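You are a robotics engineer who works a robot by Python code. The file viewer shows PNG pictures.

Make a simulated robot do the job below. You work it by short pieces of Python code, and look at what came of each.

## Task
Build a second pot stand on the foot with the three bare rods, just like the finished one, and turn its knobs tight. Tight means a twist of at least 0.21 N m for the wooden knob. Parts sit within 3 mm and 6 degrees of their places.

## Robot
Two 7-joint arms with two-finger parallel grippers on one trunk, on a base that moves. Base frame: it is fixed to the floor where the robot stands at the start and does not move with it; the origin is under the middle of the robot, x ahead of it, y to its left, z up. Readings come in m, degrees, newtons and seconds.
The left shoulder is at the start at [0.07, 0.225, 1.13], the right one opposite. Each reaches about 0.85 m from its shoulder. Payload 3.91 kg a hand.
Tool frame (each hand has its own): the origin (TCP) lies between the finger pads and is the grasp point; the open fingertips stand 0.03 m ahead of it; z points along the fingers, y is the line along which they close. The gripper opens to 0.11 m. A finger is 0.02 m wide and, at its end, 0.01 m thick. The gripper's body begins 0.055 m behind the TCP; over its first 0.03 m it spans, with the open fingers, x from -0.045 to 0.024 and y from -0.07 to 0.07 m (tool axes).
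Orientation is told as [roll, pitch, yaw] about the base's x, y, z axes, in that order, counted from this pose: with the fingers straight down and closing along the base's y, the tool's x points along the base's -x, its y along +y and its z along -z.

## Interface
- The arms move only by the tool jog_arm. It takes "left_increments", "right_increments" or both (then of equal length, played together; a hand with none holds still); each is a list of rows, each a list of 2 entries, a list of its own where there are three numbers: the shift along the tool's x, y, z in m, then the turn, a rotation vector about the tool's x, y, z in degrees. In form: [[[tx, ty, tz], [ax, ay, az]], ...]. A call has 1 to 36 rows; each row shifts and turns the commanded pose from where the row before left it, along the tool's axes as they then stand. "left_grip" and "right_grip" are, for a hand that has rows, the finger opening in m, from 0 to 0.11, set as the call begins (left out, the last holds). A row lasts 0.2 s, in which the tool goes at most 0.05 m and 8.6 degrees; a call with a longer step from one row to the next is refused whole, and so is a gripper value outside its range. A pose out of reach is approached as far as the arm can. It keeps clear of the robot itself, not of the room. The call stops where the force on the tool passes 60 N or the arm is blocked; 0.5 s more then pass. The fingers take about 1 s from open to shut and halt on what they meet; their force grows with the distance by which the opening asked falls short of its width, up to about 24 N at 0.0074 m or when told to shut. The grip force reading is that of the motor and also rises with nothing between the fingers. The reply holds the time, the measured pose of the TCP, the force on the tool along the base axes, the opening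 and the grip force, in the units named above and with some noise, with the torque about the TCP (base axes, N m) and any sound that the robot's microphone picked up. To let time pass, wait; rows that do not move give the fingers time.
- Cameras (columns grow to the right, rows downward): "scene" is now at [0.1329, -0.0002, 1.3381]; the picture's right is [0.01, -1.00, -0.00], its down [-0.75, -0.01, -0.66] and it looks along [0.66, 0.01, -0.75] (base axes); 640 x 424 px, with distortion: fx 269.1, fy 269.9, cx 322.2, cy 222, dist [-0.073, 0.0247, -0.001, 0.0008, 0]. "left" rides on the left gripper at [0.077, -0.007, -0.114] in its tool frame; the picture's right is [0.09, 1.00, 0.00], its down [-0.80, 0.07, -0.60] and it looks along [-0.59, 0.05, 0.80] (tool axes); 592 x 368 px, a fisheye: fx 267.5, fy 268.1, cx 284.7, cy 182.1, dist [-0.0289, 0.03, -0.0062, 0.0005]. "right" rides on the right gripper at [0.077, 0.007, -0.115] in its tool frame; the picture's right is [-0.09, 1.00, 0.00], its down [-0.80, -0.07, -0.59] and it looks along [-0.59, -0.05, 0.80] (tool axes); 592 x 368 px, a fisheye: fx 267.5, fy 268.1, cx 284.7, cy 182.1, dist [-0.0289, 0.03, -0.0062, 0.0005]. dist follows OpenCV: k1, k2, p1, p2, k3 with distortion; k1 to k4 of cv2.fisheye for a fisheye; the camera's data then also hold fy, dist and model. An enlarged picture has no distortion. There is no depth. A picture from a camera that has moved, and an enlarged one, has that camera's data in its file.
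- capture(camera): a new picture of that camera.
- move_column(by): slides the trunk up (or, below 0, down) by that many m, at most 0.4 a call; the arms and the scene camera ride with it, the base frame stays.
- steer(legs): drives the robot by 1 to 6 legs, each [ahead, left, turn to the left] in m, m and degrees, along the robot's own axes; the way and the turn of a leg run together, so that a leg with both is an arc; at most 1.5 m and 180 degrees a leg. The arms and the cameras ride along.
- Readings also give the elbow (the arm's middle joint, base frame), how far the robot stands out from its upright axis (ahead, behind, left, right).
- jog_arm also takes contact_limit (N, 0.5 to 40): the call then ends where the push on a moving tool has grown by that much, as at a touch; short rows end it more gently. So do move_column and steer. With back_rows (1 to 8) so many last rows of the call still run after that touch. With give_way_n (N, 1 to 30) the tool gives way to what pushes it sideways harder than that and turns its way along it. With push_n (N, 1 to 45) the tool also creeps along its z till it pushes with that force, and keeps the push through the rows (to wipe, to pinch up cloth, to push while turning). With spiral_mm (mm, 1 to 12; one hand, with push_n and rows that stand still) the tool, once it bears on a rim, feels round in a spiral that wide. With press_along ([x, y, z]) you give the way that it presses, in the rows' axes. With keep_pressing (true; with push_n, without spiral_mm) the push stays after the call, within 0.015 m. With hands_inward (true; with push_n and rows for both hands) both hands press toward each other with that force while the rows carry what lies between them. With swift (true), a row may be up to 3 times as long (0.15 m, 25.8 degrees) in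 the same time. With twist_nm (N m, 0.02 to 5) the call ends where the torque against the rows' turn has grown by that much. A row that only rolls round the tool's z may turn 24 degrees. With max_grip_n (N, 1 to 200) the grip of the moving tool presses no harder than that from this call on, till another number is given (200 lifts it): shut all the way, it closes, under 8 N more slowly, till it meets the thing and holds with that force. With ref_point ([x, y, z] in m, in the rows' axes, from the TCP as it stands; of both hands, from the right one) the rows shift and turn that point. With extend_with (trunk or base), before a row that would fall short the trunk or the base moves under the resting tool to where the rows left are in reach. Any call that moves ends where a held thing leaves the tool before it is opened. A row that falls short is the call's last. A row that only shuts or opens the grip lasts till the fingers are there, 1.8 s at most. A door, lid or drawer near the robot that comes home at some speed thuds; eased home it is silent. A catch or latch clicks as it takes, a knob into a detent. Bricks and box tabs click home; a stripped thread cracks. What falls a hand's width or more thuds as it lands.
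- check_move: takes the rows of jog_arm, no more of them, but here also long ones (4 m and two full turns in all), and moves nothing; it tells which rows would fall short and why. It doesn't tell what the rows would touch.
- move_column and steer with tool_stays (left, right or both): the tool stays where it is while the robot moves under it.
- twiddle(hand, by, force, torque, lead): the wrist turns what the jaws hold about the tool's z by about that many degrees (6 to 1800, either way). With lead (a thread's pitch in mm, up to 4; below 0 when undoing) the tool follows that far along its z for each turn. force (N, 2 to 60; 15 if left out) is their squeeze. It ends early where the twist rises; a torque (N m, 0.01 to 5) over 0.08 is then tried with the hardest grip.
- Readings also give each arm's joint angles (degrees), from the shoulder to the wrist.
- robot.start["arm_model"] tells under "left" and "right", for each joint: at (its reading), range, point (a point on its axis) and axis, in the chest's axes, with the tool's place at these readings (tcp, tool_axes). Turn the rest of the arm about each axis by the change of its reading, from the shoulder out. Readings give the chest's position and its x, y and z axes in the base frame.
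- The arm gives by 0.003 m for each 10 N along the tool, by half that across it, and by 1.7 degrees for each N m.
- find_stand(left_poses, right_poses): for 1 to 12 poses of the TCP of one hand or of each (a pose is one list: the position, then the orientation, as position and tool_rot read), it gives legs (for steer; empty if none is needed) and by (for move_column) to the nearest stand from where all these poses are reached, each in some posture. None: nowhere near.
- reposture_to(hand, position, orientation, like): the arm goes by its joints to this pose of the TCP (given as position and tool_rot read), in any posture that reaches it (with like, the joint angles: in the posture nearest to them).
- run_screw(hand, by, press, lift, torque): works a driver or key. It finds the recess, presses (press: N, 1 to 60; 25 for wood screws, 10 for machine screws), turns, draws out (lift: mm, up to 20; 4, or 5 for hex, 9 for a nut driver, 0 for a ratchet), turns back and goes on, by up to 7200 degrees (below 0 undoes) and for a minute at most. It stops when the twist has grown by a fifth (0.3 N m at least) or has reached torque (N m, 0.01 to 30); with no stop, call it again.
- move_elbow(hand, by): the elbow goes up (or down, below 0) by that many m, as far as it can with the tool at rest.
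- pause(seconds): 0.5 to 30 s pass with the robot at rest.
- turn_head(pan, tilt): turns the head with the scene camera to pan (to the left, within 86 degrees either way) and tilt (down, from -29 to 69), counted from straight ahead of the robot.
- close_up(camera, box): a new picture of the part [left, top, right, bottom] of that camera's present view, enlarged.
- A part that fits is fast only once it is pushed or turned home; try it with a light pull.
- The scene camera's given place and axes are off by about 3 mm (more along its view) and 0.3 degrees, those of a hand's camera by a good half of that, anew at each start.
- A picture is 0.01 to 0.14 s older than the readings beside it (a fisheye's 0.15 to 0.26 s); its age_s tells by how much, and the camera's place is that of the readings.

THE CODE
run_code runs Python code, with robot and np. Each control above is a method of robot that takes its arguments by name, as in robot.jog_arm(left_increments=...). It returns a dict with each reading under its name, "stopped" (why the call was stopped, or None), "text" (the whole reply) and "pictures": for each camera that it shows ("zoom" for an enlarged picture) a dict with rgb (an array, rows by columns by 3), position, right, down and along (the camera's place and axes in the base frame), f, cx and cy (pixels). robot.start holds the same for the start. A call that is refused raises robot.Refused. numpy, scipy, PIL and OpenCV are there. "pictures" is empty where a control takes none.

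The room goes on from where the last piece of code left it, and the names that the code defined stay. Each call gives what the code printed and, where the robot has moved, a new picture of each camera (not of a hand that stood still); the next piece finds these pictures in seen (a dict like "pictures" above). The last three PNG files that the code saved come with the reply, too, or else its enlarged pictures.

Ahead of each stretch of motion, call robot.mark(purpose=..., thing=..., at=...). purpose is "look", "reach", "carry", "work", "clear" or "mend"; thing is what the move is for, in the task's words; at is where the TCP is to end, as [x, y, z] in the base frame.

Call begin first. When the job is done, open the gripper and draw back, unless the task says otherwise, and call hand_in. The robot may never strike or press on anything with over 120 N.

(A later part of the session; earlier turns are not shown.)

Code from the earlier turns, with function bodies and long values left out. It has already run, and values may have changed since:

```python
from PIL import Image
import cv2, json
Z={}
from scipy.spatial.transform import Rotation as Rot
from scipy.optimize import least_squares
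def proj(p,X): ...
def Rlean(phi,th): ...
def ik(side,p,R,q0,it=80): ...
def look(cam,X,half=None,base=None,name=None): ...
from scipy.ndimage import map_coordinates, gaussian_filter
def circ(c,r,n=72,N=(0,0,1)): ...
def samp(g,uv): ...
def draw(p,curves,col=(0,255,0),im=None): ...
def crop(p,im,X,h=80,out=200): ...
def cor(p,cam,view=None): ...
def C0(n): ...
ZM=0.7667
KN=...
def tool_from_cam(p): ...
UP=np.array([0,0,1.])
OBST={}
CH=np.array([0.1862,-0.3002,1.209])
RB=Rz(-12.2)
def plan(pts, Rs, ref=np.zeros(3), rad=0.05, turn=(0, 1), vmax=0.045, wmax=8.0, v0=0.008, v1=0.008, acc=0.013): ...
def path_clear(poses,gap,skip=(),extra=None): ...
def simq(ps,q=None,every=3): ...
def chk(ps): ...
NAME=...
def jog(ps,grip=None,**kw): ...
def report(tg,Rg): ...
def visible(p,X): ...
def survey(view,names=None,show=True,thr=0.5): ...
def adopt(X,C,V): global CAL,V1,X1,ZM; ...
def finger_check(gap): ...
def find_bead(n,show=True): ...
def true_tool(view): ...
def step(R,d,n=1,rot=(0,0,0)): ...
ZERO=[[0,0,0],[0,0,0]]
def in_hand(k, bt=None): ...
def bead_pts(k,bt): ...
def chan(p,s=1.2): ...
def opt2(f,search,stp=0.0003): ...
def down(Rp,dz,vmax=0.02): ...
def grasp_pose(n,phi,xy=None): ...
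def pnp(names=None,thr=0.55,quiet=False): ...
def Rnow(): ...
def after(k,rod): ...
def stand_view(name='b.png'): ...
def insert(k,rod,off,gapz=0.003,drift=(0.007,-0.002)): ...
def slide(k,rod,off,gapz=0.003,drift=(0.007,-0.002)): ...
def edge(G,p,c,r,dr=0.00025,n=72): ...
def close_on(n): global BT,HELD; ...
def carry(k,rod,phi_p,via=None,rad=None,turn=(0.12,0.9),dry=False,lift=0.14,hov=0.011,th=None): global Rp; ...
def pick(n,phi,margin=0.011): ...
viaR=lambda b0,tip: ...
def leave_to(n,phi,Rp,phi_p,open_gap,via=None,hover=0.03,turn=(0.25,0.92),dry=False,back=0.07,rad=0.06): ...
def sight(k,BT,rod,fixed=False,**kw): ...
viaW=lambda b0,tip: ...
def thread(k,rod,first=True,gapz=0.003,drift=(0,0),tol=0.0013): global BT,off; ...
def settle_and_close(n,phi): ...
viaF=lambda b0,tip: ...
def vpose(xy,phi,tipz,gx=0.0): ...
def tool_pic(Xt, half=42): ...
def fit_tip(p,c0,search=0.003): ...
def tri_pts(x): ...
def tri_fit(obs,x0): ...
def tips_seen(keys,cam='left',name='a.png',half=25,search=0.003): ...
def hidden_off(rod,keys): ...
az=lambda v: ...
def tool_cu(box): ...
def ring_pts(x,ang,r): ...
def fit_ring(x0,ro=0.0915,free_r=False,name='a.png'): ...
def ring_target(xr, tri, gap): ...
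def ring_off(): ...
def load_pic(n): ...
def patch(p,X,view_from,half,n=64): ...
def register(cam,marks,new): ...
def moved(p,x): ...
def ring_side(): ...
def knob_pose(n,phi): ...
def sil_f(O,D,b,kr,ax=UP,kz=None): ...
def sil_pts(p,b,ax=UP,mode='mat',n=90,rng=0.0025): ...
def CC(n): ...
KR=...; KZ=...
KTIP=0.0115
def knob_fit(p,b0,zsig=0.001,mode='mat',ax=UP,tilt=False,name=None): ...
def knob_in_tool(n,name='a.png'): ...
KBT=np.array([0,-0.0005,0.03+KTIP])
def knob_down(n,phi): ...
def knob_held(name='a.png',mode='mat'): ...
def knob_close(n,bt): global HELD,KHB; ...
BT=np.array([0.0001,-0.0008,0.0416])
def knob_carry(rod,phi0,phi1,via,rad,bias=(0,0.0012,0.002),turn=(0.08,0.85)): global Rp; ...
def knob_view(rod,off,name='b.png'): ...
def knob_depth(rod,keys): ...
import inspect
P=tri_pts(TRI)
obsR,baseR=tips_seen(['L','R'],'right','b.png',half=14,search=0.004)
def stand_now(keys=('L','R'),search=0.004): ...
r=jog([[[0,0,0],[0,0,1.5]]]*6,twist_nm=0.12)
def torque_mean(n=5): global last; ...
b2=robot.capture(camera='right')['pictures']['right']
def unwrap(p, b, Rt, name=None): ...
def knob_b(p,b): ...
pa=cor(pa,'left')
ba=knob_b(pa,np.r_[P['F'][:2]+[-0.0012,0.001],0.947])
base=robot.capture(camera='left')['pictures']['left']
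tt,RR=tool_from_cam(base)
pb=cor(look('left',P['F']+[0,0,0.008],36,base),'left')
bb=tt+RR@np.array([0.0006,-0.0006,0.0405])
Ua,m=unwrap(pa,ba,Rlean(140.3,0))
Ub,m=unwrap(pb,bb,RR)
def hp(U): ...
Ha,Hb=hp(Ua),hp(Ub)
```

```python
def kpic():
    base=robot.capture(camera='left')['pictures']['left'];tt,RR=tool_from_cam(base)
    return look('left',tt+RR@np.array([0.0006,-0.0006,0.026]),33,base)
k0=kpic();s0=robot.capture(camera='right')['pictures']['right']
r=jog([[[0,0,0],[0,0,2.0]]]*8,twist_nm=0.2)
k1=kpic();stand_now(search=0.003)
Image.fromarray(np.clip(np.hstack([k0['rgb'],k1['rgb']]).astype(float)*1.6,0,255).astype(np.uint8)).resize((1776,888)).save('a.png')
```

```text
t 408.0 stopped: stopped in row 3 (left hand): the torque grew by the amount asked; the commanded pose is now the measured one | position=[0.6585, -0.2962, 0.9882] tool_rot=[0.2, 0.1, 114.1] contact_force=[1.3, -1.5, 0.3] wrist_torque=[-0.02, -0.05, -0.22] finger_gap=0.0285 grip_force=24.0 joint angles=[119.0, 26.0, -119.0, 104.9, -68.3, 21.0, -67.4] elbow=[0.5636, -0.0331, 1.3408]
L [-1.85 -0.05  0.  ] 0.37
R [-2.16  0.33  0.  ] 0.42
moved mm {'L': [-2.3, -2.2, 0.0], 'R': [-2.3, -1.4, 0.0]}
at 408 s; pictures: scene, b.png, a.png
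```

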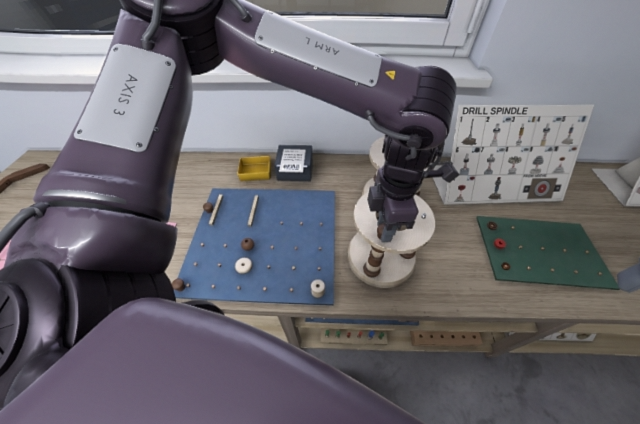

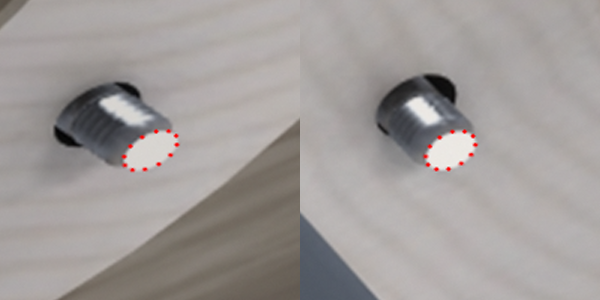

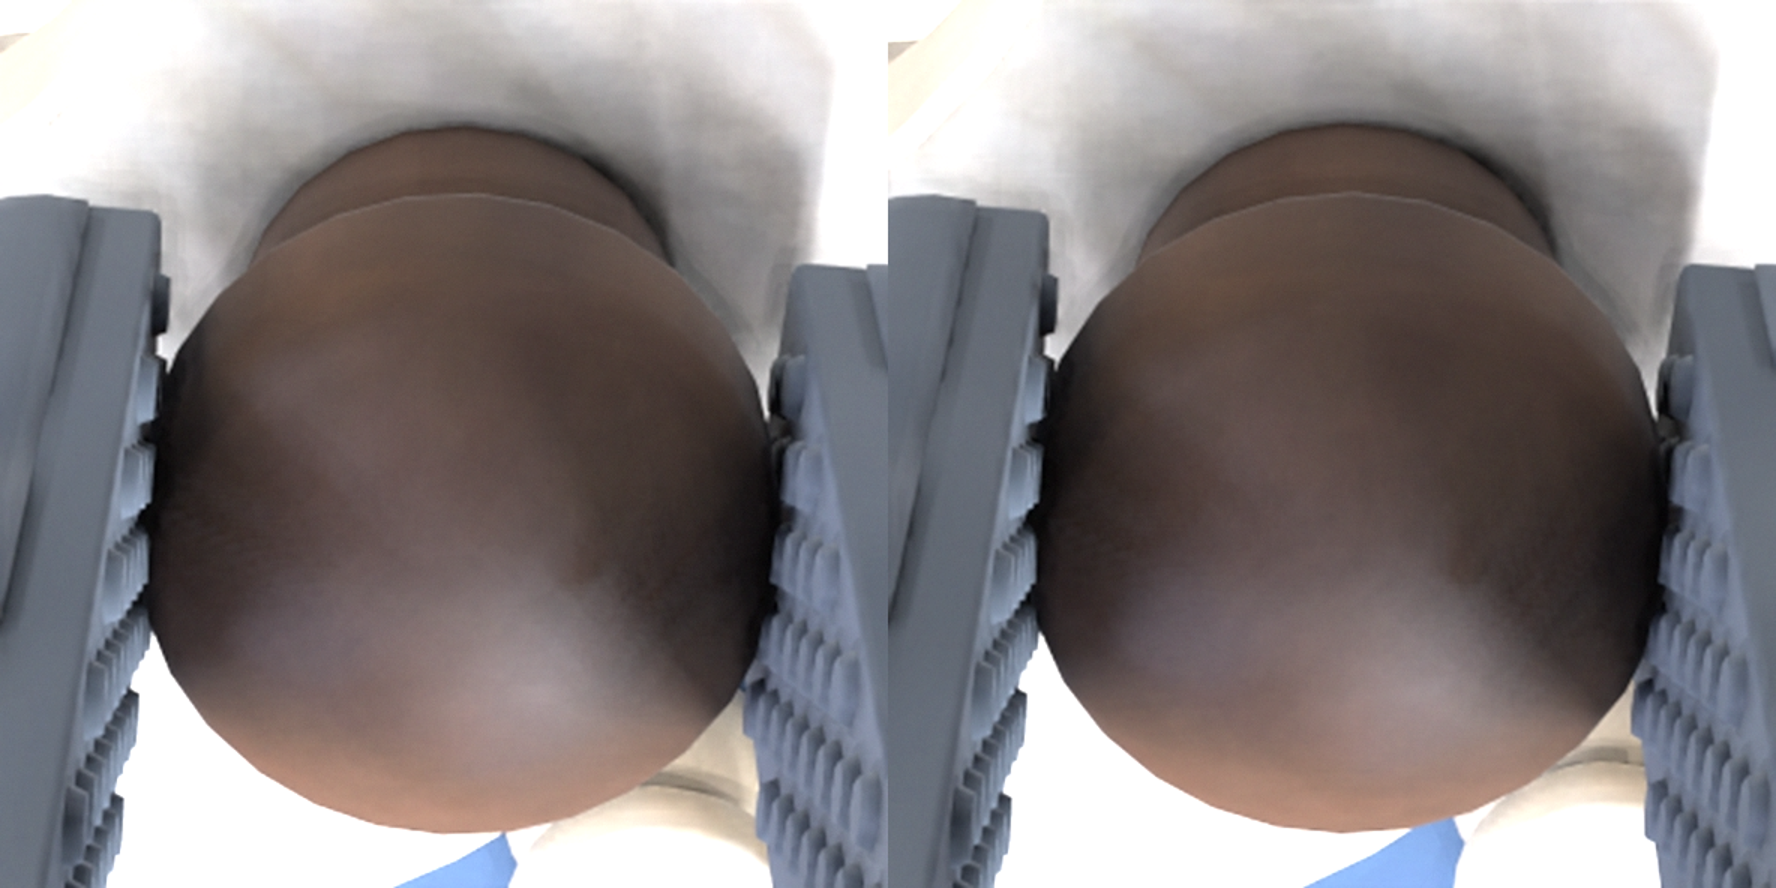

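```python
def facet(p,bt=np.array([0.0006,-0.0006,0.0405]),plot=None):
    tt,RR=tool_from_cam(p);q=cor(p,'left');g=gaussian_filter(np.log(p['rgb'].astype(float).mean(2)+10),0.8);out={}
    for nm,z,r0,a0,a1 in (('stem',0.0,0.0112,115,245),('head',0.0241,0.0144,-62,62)):
        A=np.radians(np.arange(a0,a1,0.5));rr=np.linspace(-0.0018,0.0018,145)+r0;E=[]
        for a in A:
            W=tt+(bt-[0,0,z]+np.outer(rr,[np.cos(a),np.sin(a),0]))@RR.T;v=samp(g,proj(q,W));d=gaussian_filter(np.gradient(v),2);i=np.clip(d.argmax(),1,len(d)-2)
            E.append(rr[i]+(rr[1]-rr[0])*0.5*(d[i-1]-d[i+1])/(d[i-1]-2*d[i]+d[i+1]-1e-12))
        E=np.array(E);res=E-np.polyval(np.polyfit(A-A.mean(),E,5),A-A.mean());res=np.clip(res,-8e-5,8e-5)*np.hanning(len(A))**0.5
        Ns=np.arange(14,50);C=np.array([np.mean(res*np.exp(-1j*n*A)) for n in Ns]);out[nm]=(Ns,C)
        print(nm,[(int(Ns[i]),round(abs(C[i])*1e6,1),round(np.degrees(-np.angle(C[i])/Ns[i]),1)) for i in np.argsort(-abs(C))[:3]])
    return out
f0=facet(k0);f1=facet(k1)
```

```text
stem [(16, np.float64(7.4), np.float64(-6.9)), (21, np.float64(6.8), np.float64(-2.1)), (22, np.float64(6.6), np.float64(6.0))]
head [(15, np.float64(13.1), np.float64(-6.8)), (14, np.float64(12.4), np.float64(-8.3)), (16, np.float64(12.0), np.float64(-5.0))]
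stem [(27, np.float64(10.3), np.float64(6.4)), (26, np.float64(10.1), np.float64(-0.6)), (28, np.float64(9.3), np.float64(0.2))]
head [(14, np.float64(14.1), np.float64(-9.3)), (15, np.float64(12.3), np.float64(-8.3)), (22, np.float64(11.6), np.float64(-7.5))]
at 408 s; pictures: none, as the robot has not moved
```

```python
def outline(p,nm,bt=np.array([0.0006,-0.0006,0.0405])):
    tt,RR=tool_from_cam(p);q=cor(p,'left');g=gaussian_filter(p['rgb'].astype(float).mean(2)**0.6,1.0)
    z,r0,a0,a1={'stem':(0.0,0.0112,130,230),'head':(0.0241,0.0144,-50,50),'rim':(0.0121,0.0131,135,225)}[nm]
    A=np.radians(np.arange(a0,a1,0.5));rr=np.linspace(-0.0018,0.0018,145)+r0;E=[]
    for a in A:
        W=tt+(bt-[0,0,z]+np.outer(rr,[np.cos(a),np.sin(a),0]))@RR.T;v=samp(g,proj(q,W));d=gaussian_filter(np.gradient(v),2);i=np.clip(d.argmax(),1,len(d)-2)
        E.append(rr[i]+(rr[1]-rr[0])*0.5*(d[i-1]-d[i+1])/(d[i-1]-2*d[i]+d[i+1]-1e-12))
    E=np.array(E);return np.degrees(A),E-gaussian_filter(E,12,mode='nearest')
def plot_out(pics,name='a.png'):
    im=np.full((300*2,1500,3),255,np.uint8);cols=[(255,0,0),(0,0,255),(0,160,0),(0,0,0)]
    for j,nm in enumerate(('stem','head')):
        for p,c in zip(pics,cols):
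            A,E=outline(p,nm);x=(A-A[0])/100*1500;y=150+300*j-np.clip(E,-1.4e-4,1.4e-4)*1e6
            cv2.polylines(im,[np.c_[x,y].astype(np.int32)],False,c,2)
    for x in range(0,1500,150): cv2.line(im,(x,0),(x,600),(200,200,200),1)
    Image.fromarray(im).save(name)
plot_out([k0,k1,kpic()])
```

```text
at 408 s; pictures: a.png
```

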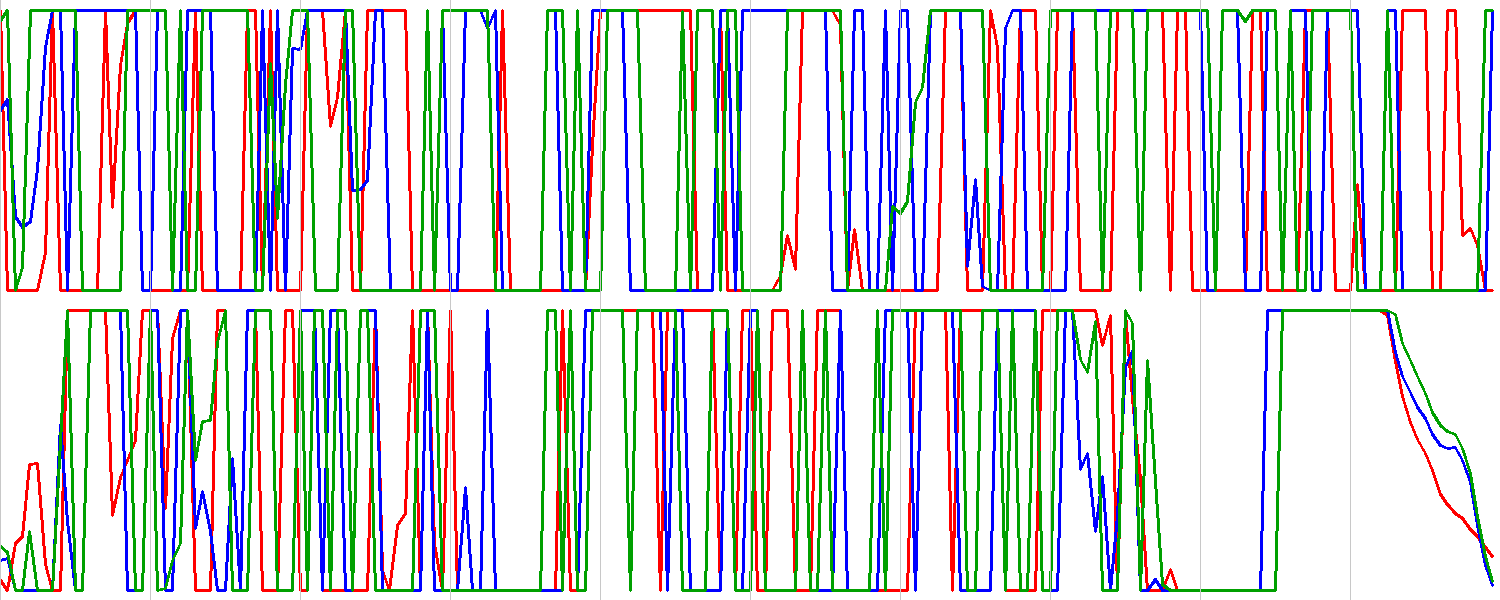

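```python
def outline(p,nm):
    g=gaussian_filter(p['rgb'].astype(float).mean(2)**0.6,1.0);s=592/888
    c,r0,a0,a1={'stem':((462*s,340*s),215*s,-150,-50),'head':((460*s,520*s),313*s,55,155)}[nm]
    A=np.radians(np.arange(a0,a1,0.5));rr=np.linspace(-14,14,141)+r0;E=[]
    for a in A:
        v=samp(g,np.array(c)+np.outer(rr,[np.cos(a),np.sin(a)]));d=gaussian_filter(np.gradient(v),2);i=np.clip(d.argmax(),1,len(d)-2)
        E.append(rr[i]+(rr[1]-rr[0])*0.5*(d[i-1]-d[i+1])/(d[i-1]-2*d[i]+d[i+1]-1e-12))
    E=np.array(E);E=E-np.polyval(np.polyfit(A,E,3),A);return np.degrees(A),(gaussian_filter(E,1)-gaussian_filter(E,14,mode='nearest'))*1.2e-4
k2=kpic();plot_out([k0,k1,k2]);print(k0['cx'],k1['cx'],k0['cy'],k1['cy'],k0['f'],k1['f'])
```

```text
302.3 302.3 610.1 610.1 2208.4 2208.4
at 408 s; pictures: a.png
```

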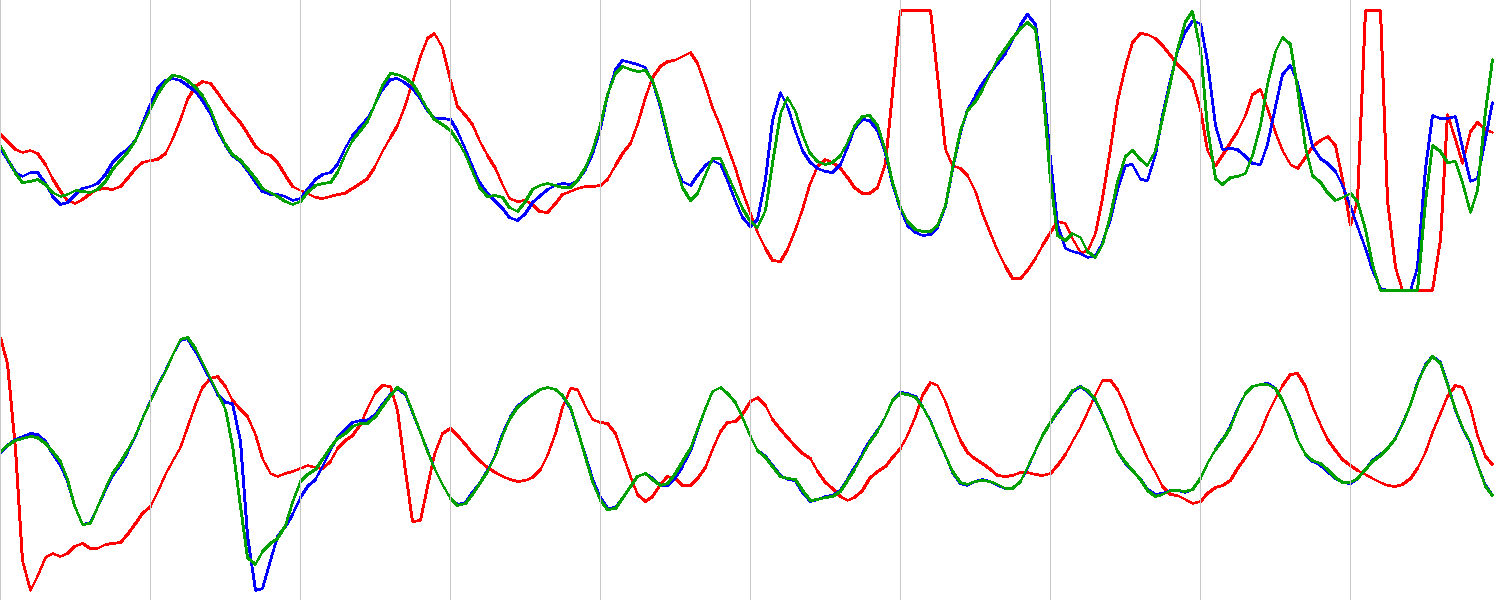

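```python
ims=[]
for cam,k,half in (('left','L',16),('right','L',10),('right','R',10)):
    base=robot.capture(camera=cam)['pictures'][cam];p=cor(look(cam,P[k]-[0,0,0.004],half,base),cam);c,s=fit_tip(p,P[k],0.003)
    cs=[circ(c-[0,0,0.001],0.004,24)]
    im=draw(p,[circ(c,0.003,16)],(255,0,0));im=draw(p,[circ(c-[0,0,0.0085],0.004,24)],(0,255,0),im=im);im=draw(p,[circ(c-[0,0,0.0072],0.004,24)],(0,80,255),im=im)
    ims.append(crop(p,im,c-[0,0,0.004],200 if cam=='left' else 200,600))
Image.fromarray(np.hstack(ims)).save('a.png')
```

```text
at 408 s; pictures: a.png
```

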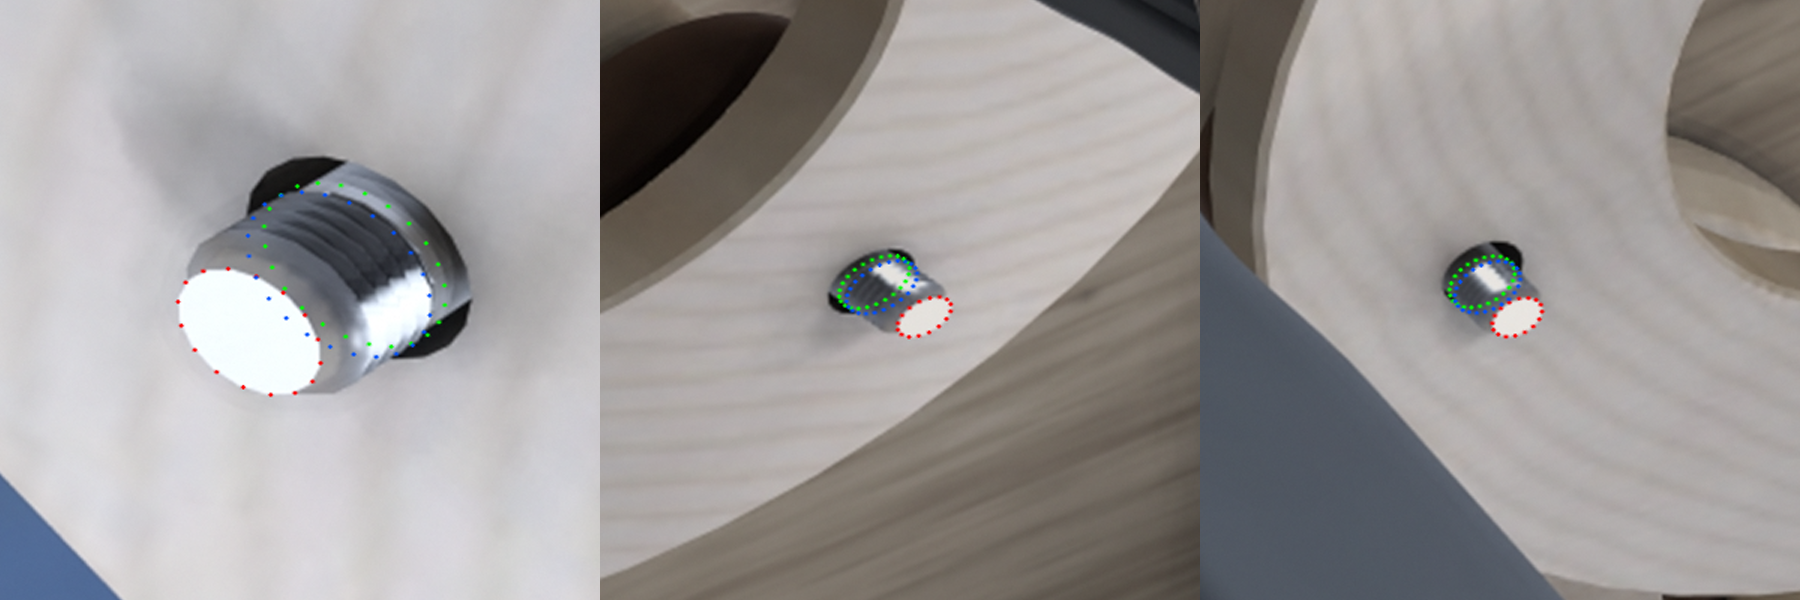

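```python
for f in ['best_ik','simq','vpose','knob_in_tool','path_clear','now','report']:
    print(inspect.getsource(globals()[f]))
print(KN,KBT,KTIP,ZM,BT);print({k:v for k,v in OBST.items()})
```

```text
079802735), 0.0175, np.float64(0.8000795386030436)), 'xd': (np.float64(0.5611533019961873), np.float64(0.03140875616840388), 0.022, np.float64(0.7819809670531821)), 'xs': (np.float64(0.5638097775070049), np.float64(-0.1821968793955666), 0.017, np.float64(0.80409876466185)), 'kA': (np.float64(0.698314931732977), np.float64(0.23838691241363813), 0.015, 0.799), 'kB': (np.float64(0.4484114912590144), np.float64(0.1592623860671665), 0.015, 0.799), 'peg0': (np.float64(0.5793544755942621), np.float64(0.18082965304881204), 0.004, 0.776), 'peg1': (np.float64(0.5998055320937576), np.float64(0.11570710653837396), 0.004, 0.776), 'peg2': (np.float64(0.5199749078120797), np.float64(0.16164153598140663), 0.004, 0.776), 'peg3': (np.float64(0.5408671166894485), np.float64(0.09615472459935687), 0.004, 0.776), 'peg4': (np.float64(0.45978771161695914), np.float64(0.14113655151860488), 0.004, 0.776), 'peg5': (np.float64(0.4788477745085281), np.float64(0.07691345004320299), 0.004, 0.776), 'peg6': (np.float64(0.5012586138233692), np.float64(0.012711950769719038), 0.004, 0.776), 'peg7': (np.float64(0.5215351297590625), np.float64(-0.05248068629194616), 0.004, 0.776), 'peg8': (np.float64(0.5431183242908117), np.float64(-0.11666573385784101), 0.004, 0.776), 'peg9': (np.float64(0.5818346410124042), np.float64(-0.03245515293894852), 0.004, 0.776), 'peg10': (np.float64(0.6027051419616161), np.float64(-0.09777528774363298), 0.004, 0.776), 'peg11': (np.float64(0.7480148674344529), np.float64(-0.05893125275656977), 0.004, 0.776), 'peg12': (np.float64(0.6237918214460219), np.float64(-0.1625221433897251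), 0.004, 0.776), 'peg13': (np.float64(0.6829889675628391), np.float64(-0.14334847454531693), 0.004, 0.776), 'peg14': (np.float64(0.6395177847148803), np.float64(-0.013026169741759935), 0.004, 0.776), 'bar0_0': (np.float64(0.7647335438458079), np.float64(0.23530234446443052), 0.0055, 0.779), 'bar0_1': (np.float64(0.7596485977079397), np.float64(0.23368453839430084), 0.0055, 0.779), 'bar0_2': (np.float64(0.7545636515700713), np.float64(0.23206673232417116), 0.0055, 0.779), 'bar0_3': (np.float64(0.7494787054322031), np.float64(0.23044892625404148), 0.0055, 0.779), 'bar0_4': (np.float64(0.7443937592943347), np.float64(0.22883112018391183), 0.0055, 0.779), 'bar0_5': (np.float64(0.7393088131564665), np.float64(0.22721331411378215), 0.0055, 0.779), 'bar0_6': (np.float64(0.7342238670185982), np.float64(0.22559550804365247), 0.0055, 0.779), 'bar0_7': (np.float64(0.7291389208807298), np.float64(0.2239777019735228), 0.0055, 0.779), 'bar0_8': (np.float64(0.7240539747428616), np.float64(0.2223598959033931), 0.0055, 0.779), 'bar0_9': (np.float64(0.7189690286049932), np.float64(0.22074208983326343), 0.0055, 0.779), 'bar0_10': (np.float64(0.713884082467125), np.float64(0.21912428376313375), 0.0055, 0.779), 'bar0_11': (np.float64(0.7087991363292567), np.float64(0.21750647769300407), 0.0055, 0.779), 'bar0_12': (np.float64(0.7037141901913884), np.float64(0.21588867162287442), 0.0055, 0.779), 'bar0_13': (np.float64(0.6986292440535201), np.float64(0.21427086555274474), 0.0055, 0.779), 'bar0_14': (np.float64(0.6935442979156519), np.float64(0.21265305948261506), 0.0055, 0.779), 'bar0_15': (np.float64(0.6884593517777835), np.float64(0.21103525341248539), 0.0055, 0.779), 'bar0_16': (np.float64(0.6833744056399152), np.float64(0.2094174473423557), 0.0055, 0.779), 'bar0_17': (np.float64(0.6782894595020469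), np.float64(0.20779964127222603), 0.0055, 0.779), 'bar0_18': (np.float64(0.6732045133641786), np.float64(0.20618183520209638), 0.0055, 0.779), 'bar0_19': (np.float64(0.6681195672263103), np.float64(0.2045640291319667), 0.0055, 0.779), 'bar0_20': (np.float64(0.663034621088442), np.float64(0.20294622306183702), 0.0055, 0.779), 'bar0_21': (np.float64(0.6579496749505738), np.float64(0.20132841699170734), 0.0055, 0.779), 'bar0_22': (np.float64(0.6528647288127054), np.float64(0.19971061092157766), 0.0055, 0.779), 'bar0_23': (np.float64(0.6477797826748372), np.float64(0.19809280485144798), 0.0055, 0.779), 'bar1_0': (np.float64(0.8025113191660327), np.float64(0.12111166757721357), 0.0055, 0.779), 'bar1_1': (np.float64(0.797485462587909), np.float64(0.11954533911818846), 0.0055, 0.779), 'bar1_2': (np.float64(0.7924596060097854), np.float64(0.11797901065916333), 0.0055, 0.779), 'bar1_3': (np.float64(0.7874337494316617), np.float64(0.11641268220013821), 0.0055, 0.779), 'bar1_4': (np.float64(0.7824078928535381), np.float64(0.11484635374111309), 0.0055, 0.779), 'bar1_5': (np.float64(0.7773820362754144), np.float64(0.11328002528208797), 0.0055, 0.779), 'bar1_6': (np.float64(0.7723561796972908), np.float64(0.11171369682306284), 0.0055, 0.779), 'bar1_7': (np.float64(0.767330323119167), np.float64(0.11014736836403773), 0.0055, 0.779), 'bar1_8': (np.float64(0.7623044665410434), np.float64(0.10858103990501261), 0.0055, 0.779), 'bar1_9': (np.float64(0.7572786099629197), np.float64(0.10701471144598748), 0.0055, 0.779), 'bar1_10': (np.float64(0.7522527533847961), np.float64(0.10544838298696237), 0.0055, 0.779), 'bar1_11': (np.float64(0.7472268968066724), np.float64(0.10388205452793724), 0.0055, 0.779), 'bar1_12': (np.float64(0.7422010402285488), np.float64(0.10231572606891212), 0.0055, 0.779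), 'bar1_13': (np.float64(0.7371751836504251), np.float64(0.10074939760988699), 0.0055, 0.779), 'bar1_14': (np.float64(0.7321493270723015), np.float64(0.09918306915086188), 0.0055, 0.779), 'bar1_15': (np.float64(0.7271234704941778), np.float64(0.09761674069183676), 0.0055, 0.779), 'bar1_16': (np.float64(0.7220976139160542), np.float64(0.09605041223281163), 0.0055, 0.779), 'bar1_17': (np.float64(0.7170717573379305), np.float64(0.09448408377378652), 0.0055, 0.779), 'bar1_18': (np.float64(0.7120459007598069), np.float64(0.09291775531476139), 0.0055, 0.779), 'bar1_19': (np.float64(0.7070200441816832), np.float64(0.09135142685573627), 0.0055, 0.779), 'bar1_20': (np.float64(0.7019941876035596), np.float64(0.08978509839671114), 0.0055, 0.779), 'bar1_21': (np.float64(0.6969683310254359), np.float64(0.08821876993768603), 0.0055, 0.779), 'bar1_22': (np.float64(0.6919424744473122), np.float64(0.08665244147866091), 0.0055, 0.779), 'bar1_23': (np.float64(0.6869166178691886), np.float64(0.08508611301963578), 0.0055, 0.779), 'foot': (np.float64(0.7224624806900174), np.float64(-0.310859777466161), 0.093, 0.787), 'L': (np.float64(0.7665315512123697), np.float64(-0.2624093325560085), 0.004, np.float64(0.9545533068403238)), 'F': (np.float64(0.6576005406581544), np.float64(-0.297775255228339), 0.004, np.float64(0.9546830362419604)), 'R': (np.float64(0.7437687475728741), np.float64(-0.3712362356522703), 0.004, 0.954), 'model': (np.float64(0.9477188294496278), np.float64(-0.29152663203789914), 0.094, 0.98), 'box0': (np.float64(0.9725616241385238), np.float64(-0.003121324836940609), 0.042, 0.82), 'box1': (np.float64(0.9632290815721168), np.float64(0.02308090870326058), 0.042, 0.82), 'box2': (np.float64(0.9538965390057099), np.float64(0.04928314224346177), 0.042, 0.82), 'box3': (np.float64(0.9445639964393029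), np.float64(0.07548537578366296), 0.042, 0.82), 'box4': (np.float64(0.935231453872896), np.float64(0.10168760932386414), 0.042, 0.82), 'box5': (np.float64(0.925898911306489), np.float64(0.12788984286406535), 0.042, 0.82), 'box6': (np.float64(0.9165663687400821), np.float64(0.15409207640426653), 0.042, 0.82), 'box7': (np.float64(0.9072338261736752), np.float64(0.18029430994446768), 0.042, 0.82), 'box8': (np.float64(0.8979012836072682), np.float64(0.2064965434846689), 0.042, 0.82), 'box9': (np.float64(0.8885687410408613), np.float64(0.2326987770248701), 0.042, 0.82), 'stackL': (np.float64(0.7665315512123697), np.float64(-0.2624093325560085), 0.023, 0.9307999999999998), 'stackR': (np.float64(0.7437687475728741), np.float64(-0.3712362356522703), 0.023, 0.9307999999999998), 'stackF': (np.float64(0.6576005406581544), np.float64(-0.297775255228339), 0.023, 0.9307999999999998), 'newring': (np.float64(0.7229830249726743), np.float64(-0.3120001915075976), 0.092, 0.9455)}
at 408 s; pictures: none, as the robot has not moved
```

```python
OBST['knobF']=(P['F'][0],P['F'][1],0.015,0.980)
t,R=Rnow();tg,Rg=knob_pose('kB',120);hov=tg+[0,0,0.032]
ps=plan([t,t+[0,0,0.042],np.array([0.635,-0.16,1.015]),np.array([0.56,-0.02,0.90]),hov+[0,0,0.035],hov],[R,Rg],rad=[(0.012,0.04),0.06,0.08,(0.06,0.025)],turn=(0.1,0.8),v0=0.005,v1=0.005,acc=0.011,vmax=0.045)
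print(len(ps),path_clear(ps,0.042));print(chk(ps));q=simq(ps)
print(CH,last['chest position'])
for k,phi in (('L',138),('R',198)):
    for seed in ([105,28,-101,101,-84,12,-45],[120,25,-120,104,-68,20,-45],[135,20,-135,104,-55,30,-45]):
        q,e,m,Pp=ik('left',RB.T@(P[k]+[0,0,0.04]-CH),RB.T@Rlean(phi,0),np.array(seed,float),40);print(k,q.round(0),round(e,4),(CH+RB@Pp[3]).round(3))
```

```text
18 6kno 6kno 13kno 26kno 50new 74new 106new 131kno 118xb 91xb 79xb 80xb 81peg 56kB 42kB 25kB 16kB
left hand would fall short: row 10, 11, 12, 13, 14, 15 (row 10: joint 3, 5 at its end (1 is at the shoulder); short by 0.011 m and 0.0 degrees; another posture of the arm reaches the last pose; with extend_with the robot looks for a place from which the rows are in reach)
0 [ 118.   26. -118.  104.  -69.   21.  -68.] 0.0 [ 0.57 -0.03  1.33]
3 [ 125.   31. -119.  108.  -72.   26.  -70.] 0.0 [ 0.55 -0.01  1.36]
6 [ 126.   56. -121.  122.  -79.   16.  -80.] 0.0 [0.5  0.11 1.31]
9 [ 107.   83. -112.  130.  -84.   -1.  -93.] 0.0062 [0.42 0.18 1.22]
12 [  64.  110.  -83.  132.  -71.   -5. -116.] 0.0 [0.29 0.2  1.25]
15 [  39.  127.  -83.  127.  -45.    2. -134.] 0.0 [0.25 0.17 1.34]
17 [  27.  124.  -82.  124.  -34.    2. -134.] 0.0 [0.29 0.17 1.34]
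[ 0.1862 -0.3002  1.209 ] [0.1869, -0.2995, 1.2132]
L [ 114.   23. -122.   79.  -73.   26.  -66.] 0.0 [ 0.576 -0.05   1.317]
L [ 114.   23. -122.   79.  -73.   26.  -66.] 0.0 [ 0.576 -0.051  1.317]
L [ 114.   23. -122.   79.  -73.   26.  -66.] 0.0 [ 0.575 -0.051  1.318]
R [ 113.    6. -121.   70.  -71.   31.    3.] 0.0 [ 0.575 -0.14   1.317]
R [ 113.    6. -121.   70.  -71.   31.    3.] 0.0 [ 0.575 -0.14   1.317]
R [ 113.    6. -121.   70.  -71.   31.    3.] 0.0 [ 0.575 -0.14   1.318]
at 408 s; pictures: scene
```

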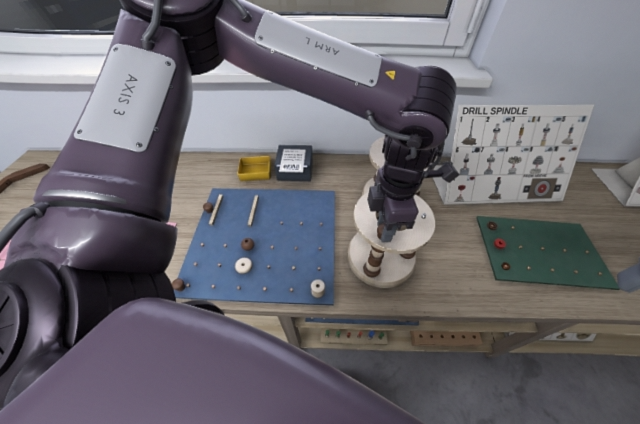

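```python
def tiltR(R,az,deg):
    # lean so that the fingers point toward azimuth az by deg
    a=np.radians(az);return Rot.from_rotvec(np.radians(deg)*np.array([np.sin(a),-np.cos(a),0])).as_matrix()@R
print(tiltR(Rlean(120,0),0,10)[:,2].round(2))
C={}
for nm,v1,v2,tl in (('a',[0.645,-0.17,1.005],[0.60,-0.03,0.885],0),('b',[0.64,-0.16,1.015],[0.56,-0.02,0.90],12),('c',[0.64,-0.17,1.01],[0.58,-0.02,0.88],8),('d',[0.62,-0.16,1.015],[0.54,0.0,0.93],18)):
    ps=plan([t,t+[0,0,0.042],np.array(v1),np.array(v2),hov+[0,0,0.03],hov],[R,tiltR(Rlean(117,0),5,tl),Rg],rad=[(0.012,0.04),0.06,0.08,(0.06,0.022)],turn=(0.1,0.85),v0=0.005,v1=0.005,acc=0.011,vmax=0.045)
    C[nm]=ps;print(nm,len(ps),path_clear(ps,0.042));print(chk(ps)[:200])
```

```text
[ 0.17  0.   -0.98]
a 18 6kno 6kno 12kno 24kno 42new 66new 101new 109new 96xb 65xb 56xb 58xb 72peg 51kB 40kB 26kB 16kB
every row is in reach
b 18 6kno 6kno 13kno 25kno 50new 72new 104new 129xs 121peg 93xb 80xb 79xb 78peg 54kB 40kB 25kB 16kB
every row is in reach
c 18 6kno 6kno 12kno 25kno 46new 69new 102new 116xs 103xb 71xb 59xb 60xb 70peg 51kB 39kB 25kB 16kB
every row is in reach
d 18 6kno 6kno 13kno 27kno 52new 76new 109new 145new 143peg 122xb 107xb 100xd 86kB 58kB 41kB 25kB 16kB
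left hand would fall short: row 9, 10, 11, 12, 13, 14, 15 (row 9: joint 4, 5 at its end (1 is at the shoulder); short by 0.034 m and 2.0 degrees; another posture of the arm reaches the last pose; with
at 408 s; pictures: scene
```

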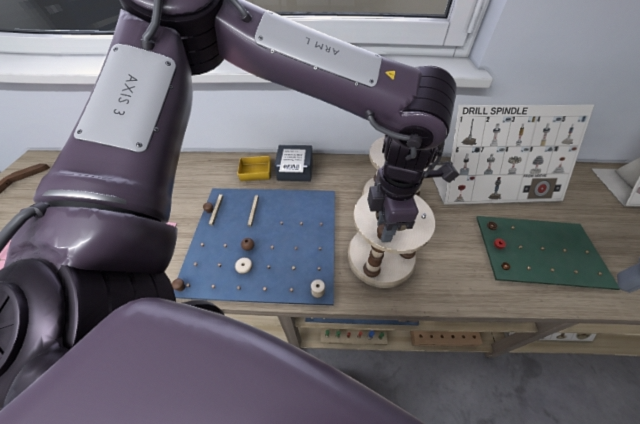

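```python
robot.mark(purpose='clear',thing=NAME['k'],at=(t+[0,0,0.04]).round(4).tolist())
r=jog([ZERO],0.042);HELD=None
assert r['left_finger_gap']>0.038
t,R=Rnow()
ps=plan([t,t+[0,0,0.042],np.array([0.645,-0.17,1.005]),np.array([0.60,-0.03,0.885]),hov+[0,0,0.03],hov],[R,Rlean(117,0),Rg],rad=[(0.012,0.04),0.06,0.08,(0.06,0.022)],turn=(0.1,0.85),v0=0.005,v1=0.005,acc=0.011,vmax=0.045)
c=chk(ps);print(c);assert c.startswith('every')
robot.mark(purpose='reach',thing=NAME['k'],at=tg.round(4).tolist())
r=jog(ps+[ps[-1]]*2);report(*ps[-1])
bt,RR=knob_in_tool('kB')
ims=[]
for cam,h in (('scene',14),('right',14)):
    p=look(cam,P['F']+[0,0,0.004],(h if cam=='right' else h));ims.append(cv2.resize(p['rgb'],(int(600*p['rgb'].shape[1]/p['rgb'].shape[0]),600)))
Image.fromarray(np.hstack(ims)).save('b.png')
```

```text
t 409.0 stopped: None | position=[0.6584, -0.2962, 0.9886] tool_rot=[0.2, 0.1, 114.2] contact_force=[-0.3, -0.7, -0.2] wrist_torque=[0.03, 0.01, 0.03] finger_gap=0.0422 grip_force=0.1 joint angles=[119.0, 25.9, -119.0, 104.7, -68.3, 21.1, -67.4] elbow=[0.567, -0.0315, 1.3396]
every row is in reach
t 413.6 stopped: None | position=[0.4497, 0.1608, 0.8429] tool_rot=[-0.1, -0.1, 120.0] contact_force=[-0.2, -0.7, -0.9] wrist_torque=[-0.01, 0.01, 0.0] finger_gap=0.0422 grip_force=0.0 joint angles=[78.2, 126.1, -108.1, 121.5, -62.4, -8.2, -145.5] elbow=[0.1975, 0.1904, 1.2429]
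cam-pose err mm [0.74 1.4  1.15] deg [ 0.2  -0.07  0.03] | reading err [ 1.29  1.54 -0.61] [ 0.14 -0.04 -0.  ]
knob bottom in tool [ 4.43  1.33 74.15] 85 3.0
at 414 s; pictures: scene, left, a.png, b.png
```

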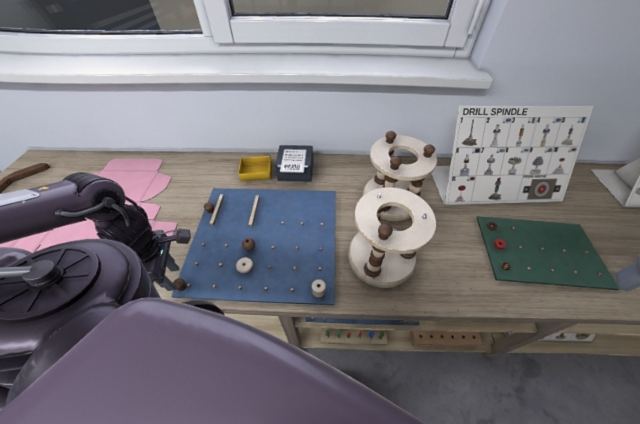

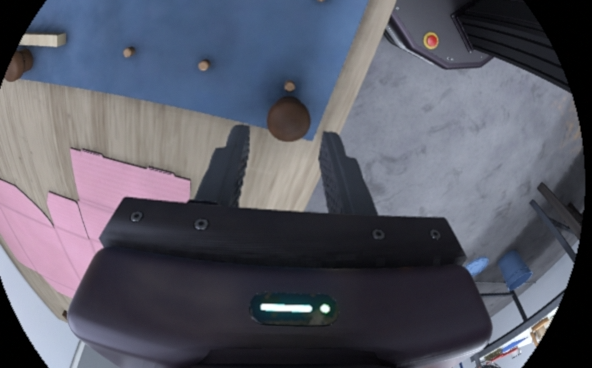

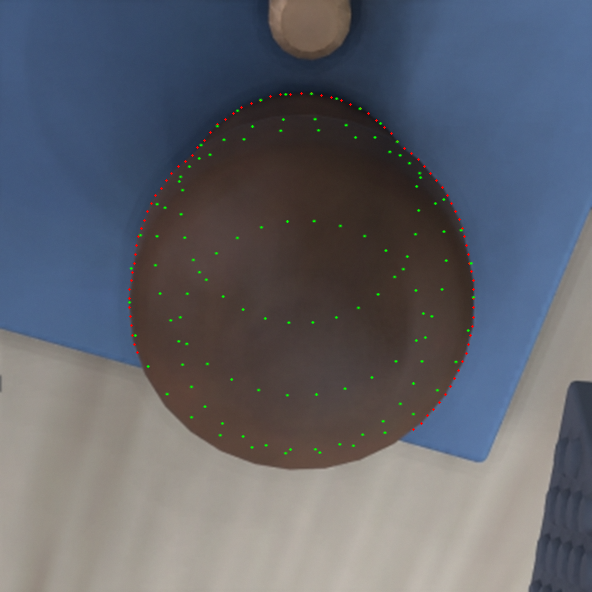

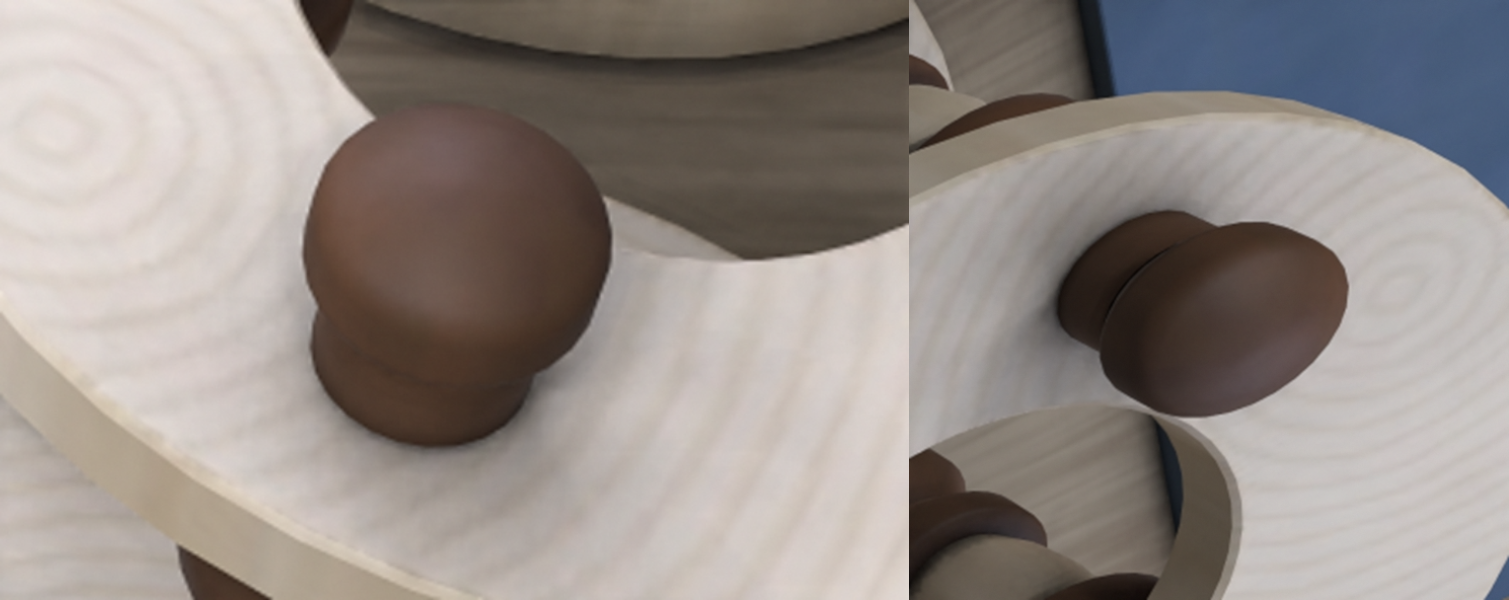

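```python
bt=knob_down('kB',120)
ims=[]
for X in (P['F']+[0,0,0.004],[0.885,-0.285,0.96]):
    p=look('scene',X,14);ims.append(cv2.resize(p['rgb'],(int(500*p['rgb'].shape[1]/p['rgb'].shape[0]),500)))
Image.fromarray(np.hstack(ims)).save('b.png')
```

```text
knob bottom in tool [ 4.42  1.33 74.17] 85 2.9
t 415.6 stopped: None | position=[0.448, 0.1545, 0.8087] tool_rot=[0.2, -0.2, 120.1] contact_force=[0.5, -0.4, 0.3] wrist_torque=[0.02, 0.02, 0.0] finger_gap=0.0404 grip_force=0.0 joint angles=[77.8, 122.3, -114.3, 119.2, -56.3, -10.3, -145.4] elbow=[0.2122, 0.1952, 1.2345]
knob bottom in tool [-1.46 -2.36 40.89] 76 2.3
at 416 s; pictures: scene, left, a.png, b.png
```

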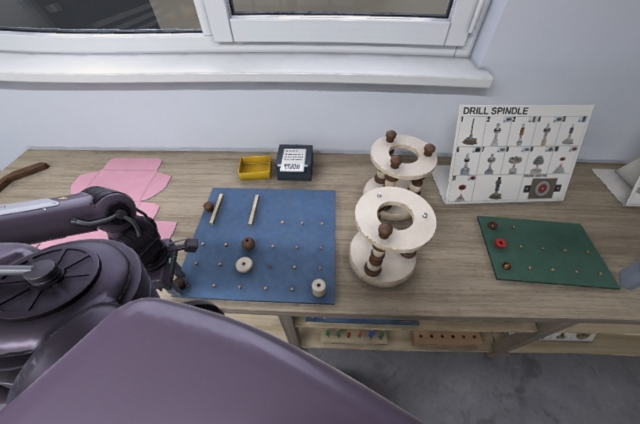

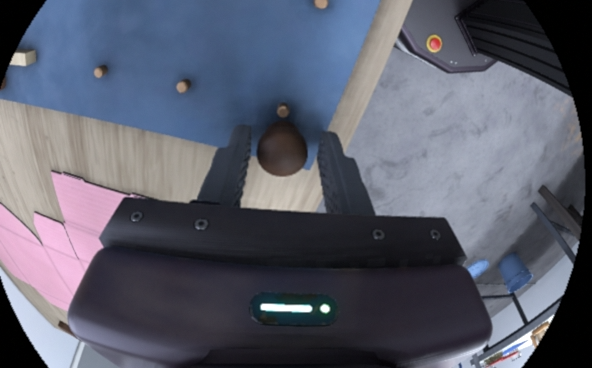

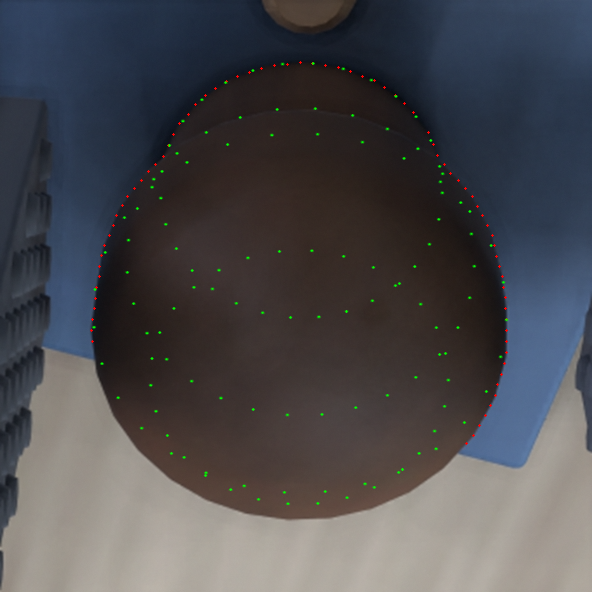

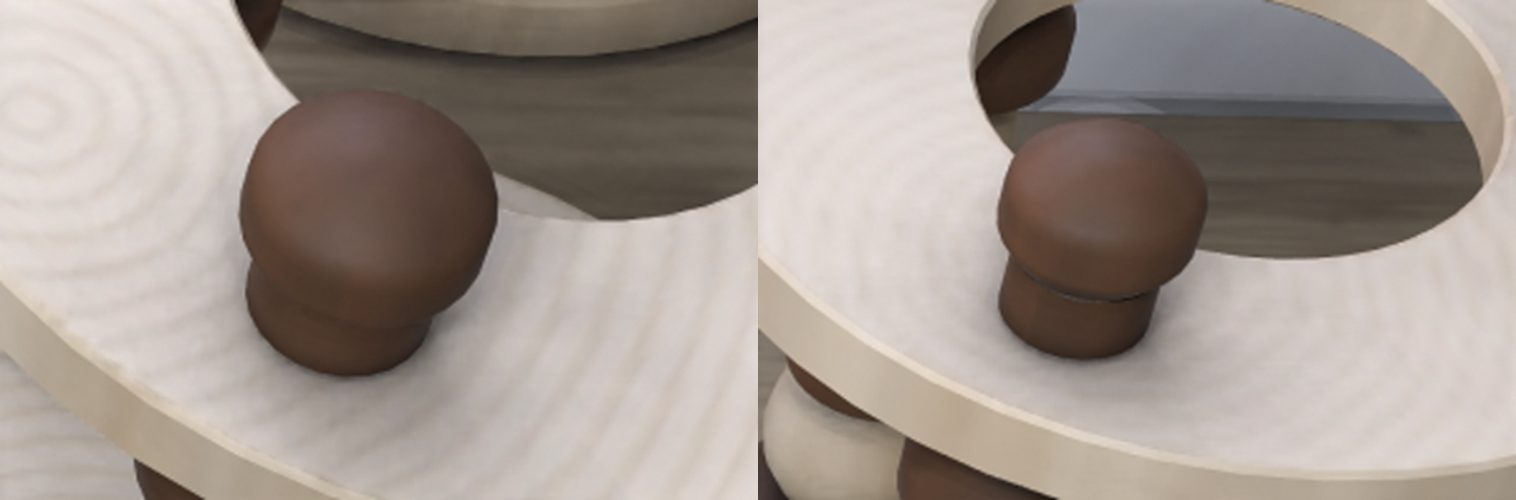

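```python
r=jog([[[float(bt[0])*0.55,float(bt[1]+0.0006)*0.55,0],[0,0,0]],ZERO,ZERO]);bt=knob_in_tool('kB')[0]
if abs(bt[0])<0.0009 and abs(bt[1]+0.0006)<0.0012:
    KHB=bt.copy();KHB[1]=-0.0006
    r=jog([ZERO,ZERO],0.0);HELD=NAME['k'];OBST.pop('kB',None);bh,ah=knob_held()
```

```text
t 416.3 stopped: None | position=[0.4478, 0.1566, 0.8099] tool_rot=[0.2, -0.2, 120.1] contact_force=[0.4, -0.3, 0.3] wrist_torque=[-0.05, 0.02, 0.0] finger_gap=0.0404 grip_force=0.1 joint angles=[77.7, 122.3, -114.1, 119.0, -56.4, -10.1, -145.5] elbow=[0.2161, 0.1972, 1.2363]
knob bottom in tool [-0.55 -1.03 41.34] 78 1.8
t 417.3 stopped: None | position=[0.4478, 0.1569, 0.8101] tool_rot=[0.3, -0.2, 120.1] contact_force=[-0.2, -0.3, 0.2] wrist_torque=[0.0, 0.0, 0.01] finger_gap=0.0285 grip_force=24.0 joint angles=[77.7, 122.2, -114.0, 118.9, -56.5, -10.0, -145.5] elbow=[0.2161, 0.1972, 1.2363]
held [-0.63 -0.92 41.82] axis deg [-0.19  0.4 ] 71 11.5
at 417 s; pictures: scene, left, a.png
```

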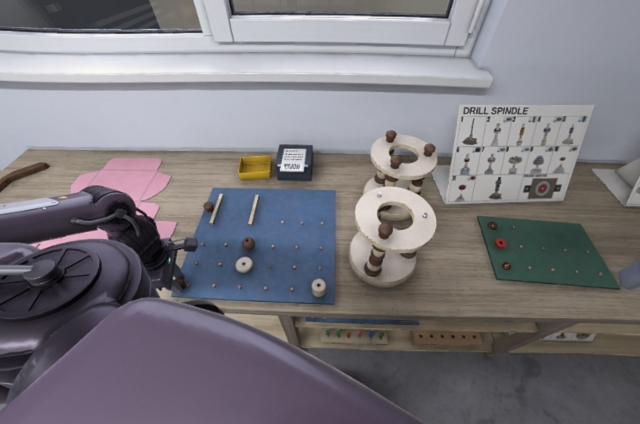

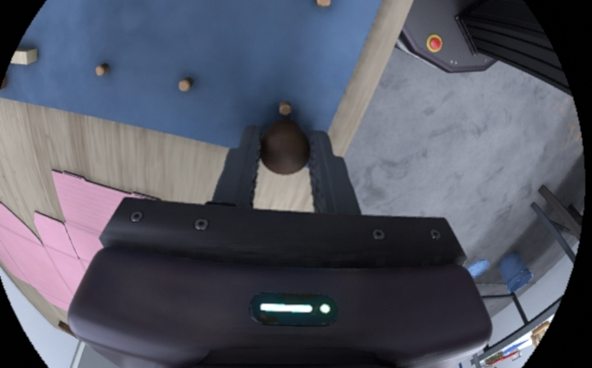

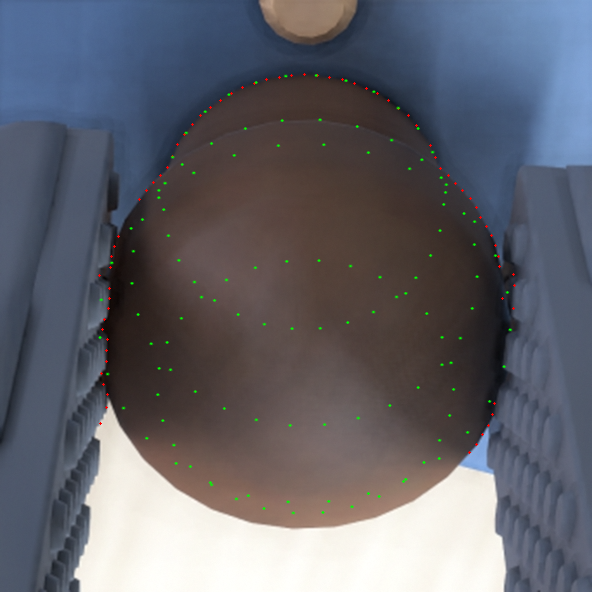

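```python
BT=np.array([-0.0006,-0.0008,0.0416])
base=robot.capture(camera='left')['pictures']['left'];tt,RR=tool_from_cam(base)
for rod,phis in (('R',(188,198,205,212)),('L',(128,138,145,152))):
  for phi in phis:
    Rg=Rlean(phi,0);o=[]
    for h in (0.012,0.0):
        tg=P[rod]+[0,0,h]-Rg@BT
        o.append({k:proj(base,tt+RR@(Rg.T@(P[k]+[0,0,0.012*(k=='F' or (k=='R'))]-tg)))[0].round(0).tolist() for k in P if k!=rod})
    print(rod,phi,o)
```

```text
R 188 [{'L': [134.0, 70.0], 'F': [172.0, 208.0]}, {'L': [125.0, 75.0], 'F': [168.0, 218.0]}]
R 198 [{'L': [142.0, 44.0], 'F': [156.0, 192.0]}, {'L': [134.0, 47.0], 'F': [151.0, 202.0]}]
R 205 [{'L': [152.0, 27.0], 'F': [146.0, 179.0]}, {'L': [143.0, 28.0], 'F': [141.0, 188.0]}]
R 212 [{'L': [164.0, 10.0], 'F': [138.0, 165.0]}, {'L': [156.0, 10.0], 'F': [132.0, 174.0]}]
L 128 [{'F': [411.0, 194.0], 'R': [435.0, 50.0]}, {'F': [416.0, 203.0], 'R': [445.0, 53.0]}]
L 138 [{'F': [395.0, 210.0], 'R': [443.0, 77.0]}, {'F': [399.0, 219.0], 'R': [452.0, 83.0]}]
L 145 [{'F': [382.0, 219.0], 'R': [445.0, 96.0]}, {'F': [386.0, 229.0], 'R': [454.0, 103.0]}]
L 152 [{'F': [369.0, 228.0], 'R': [444.0, 115.0]}, {'F': [372.0, 238.0], 'R': [453.0, 122.0]}]
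at 417 s; pictures: none, as the robot has not moved
```

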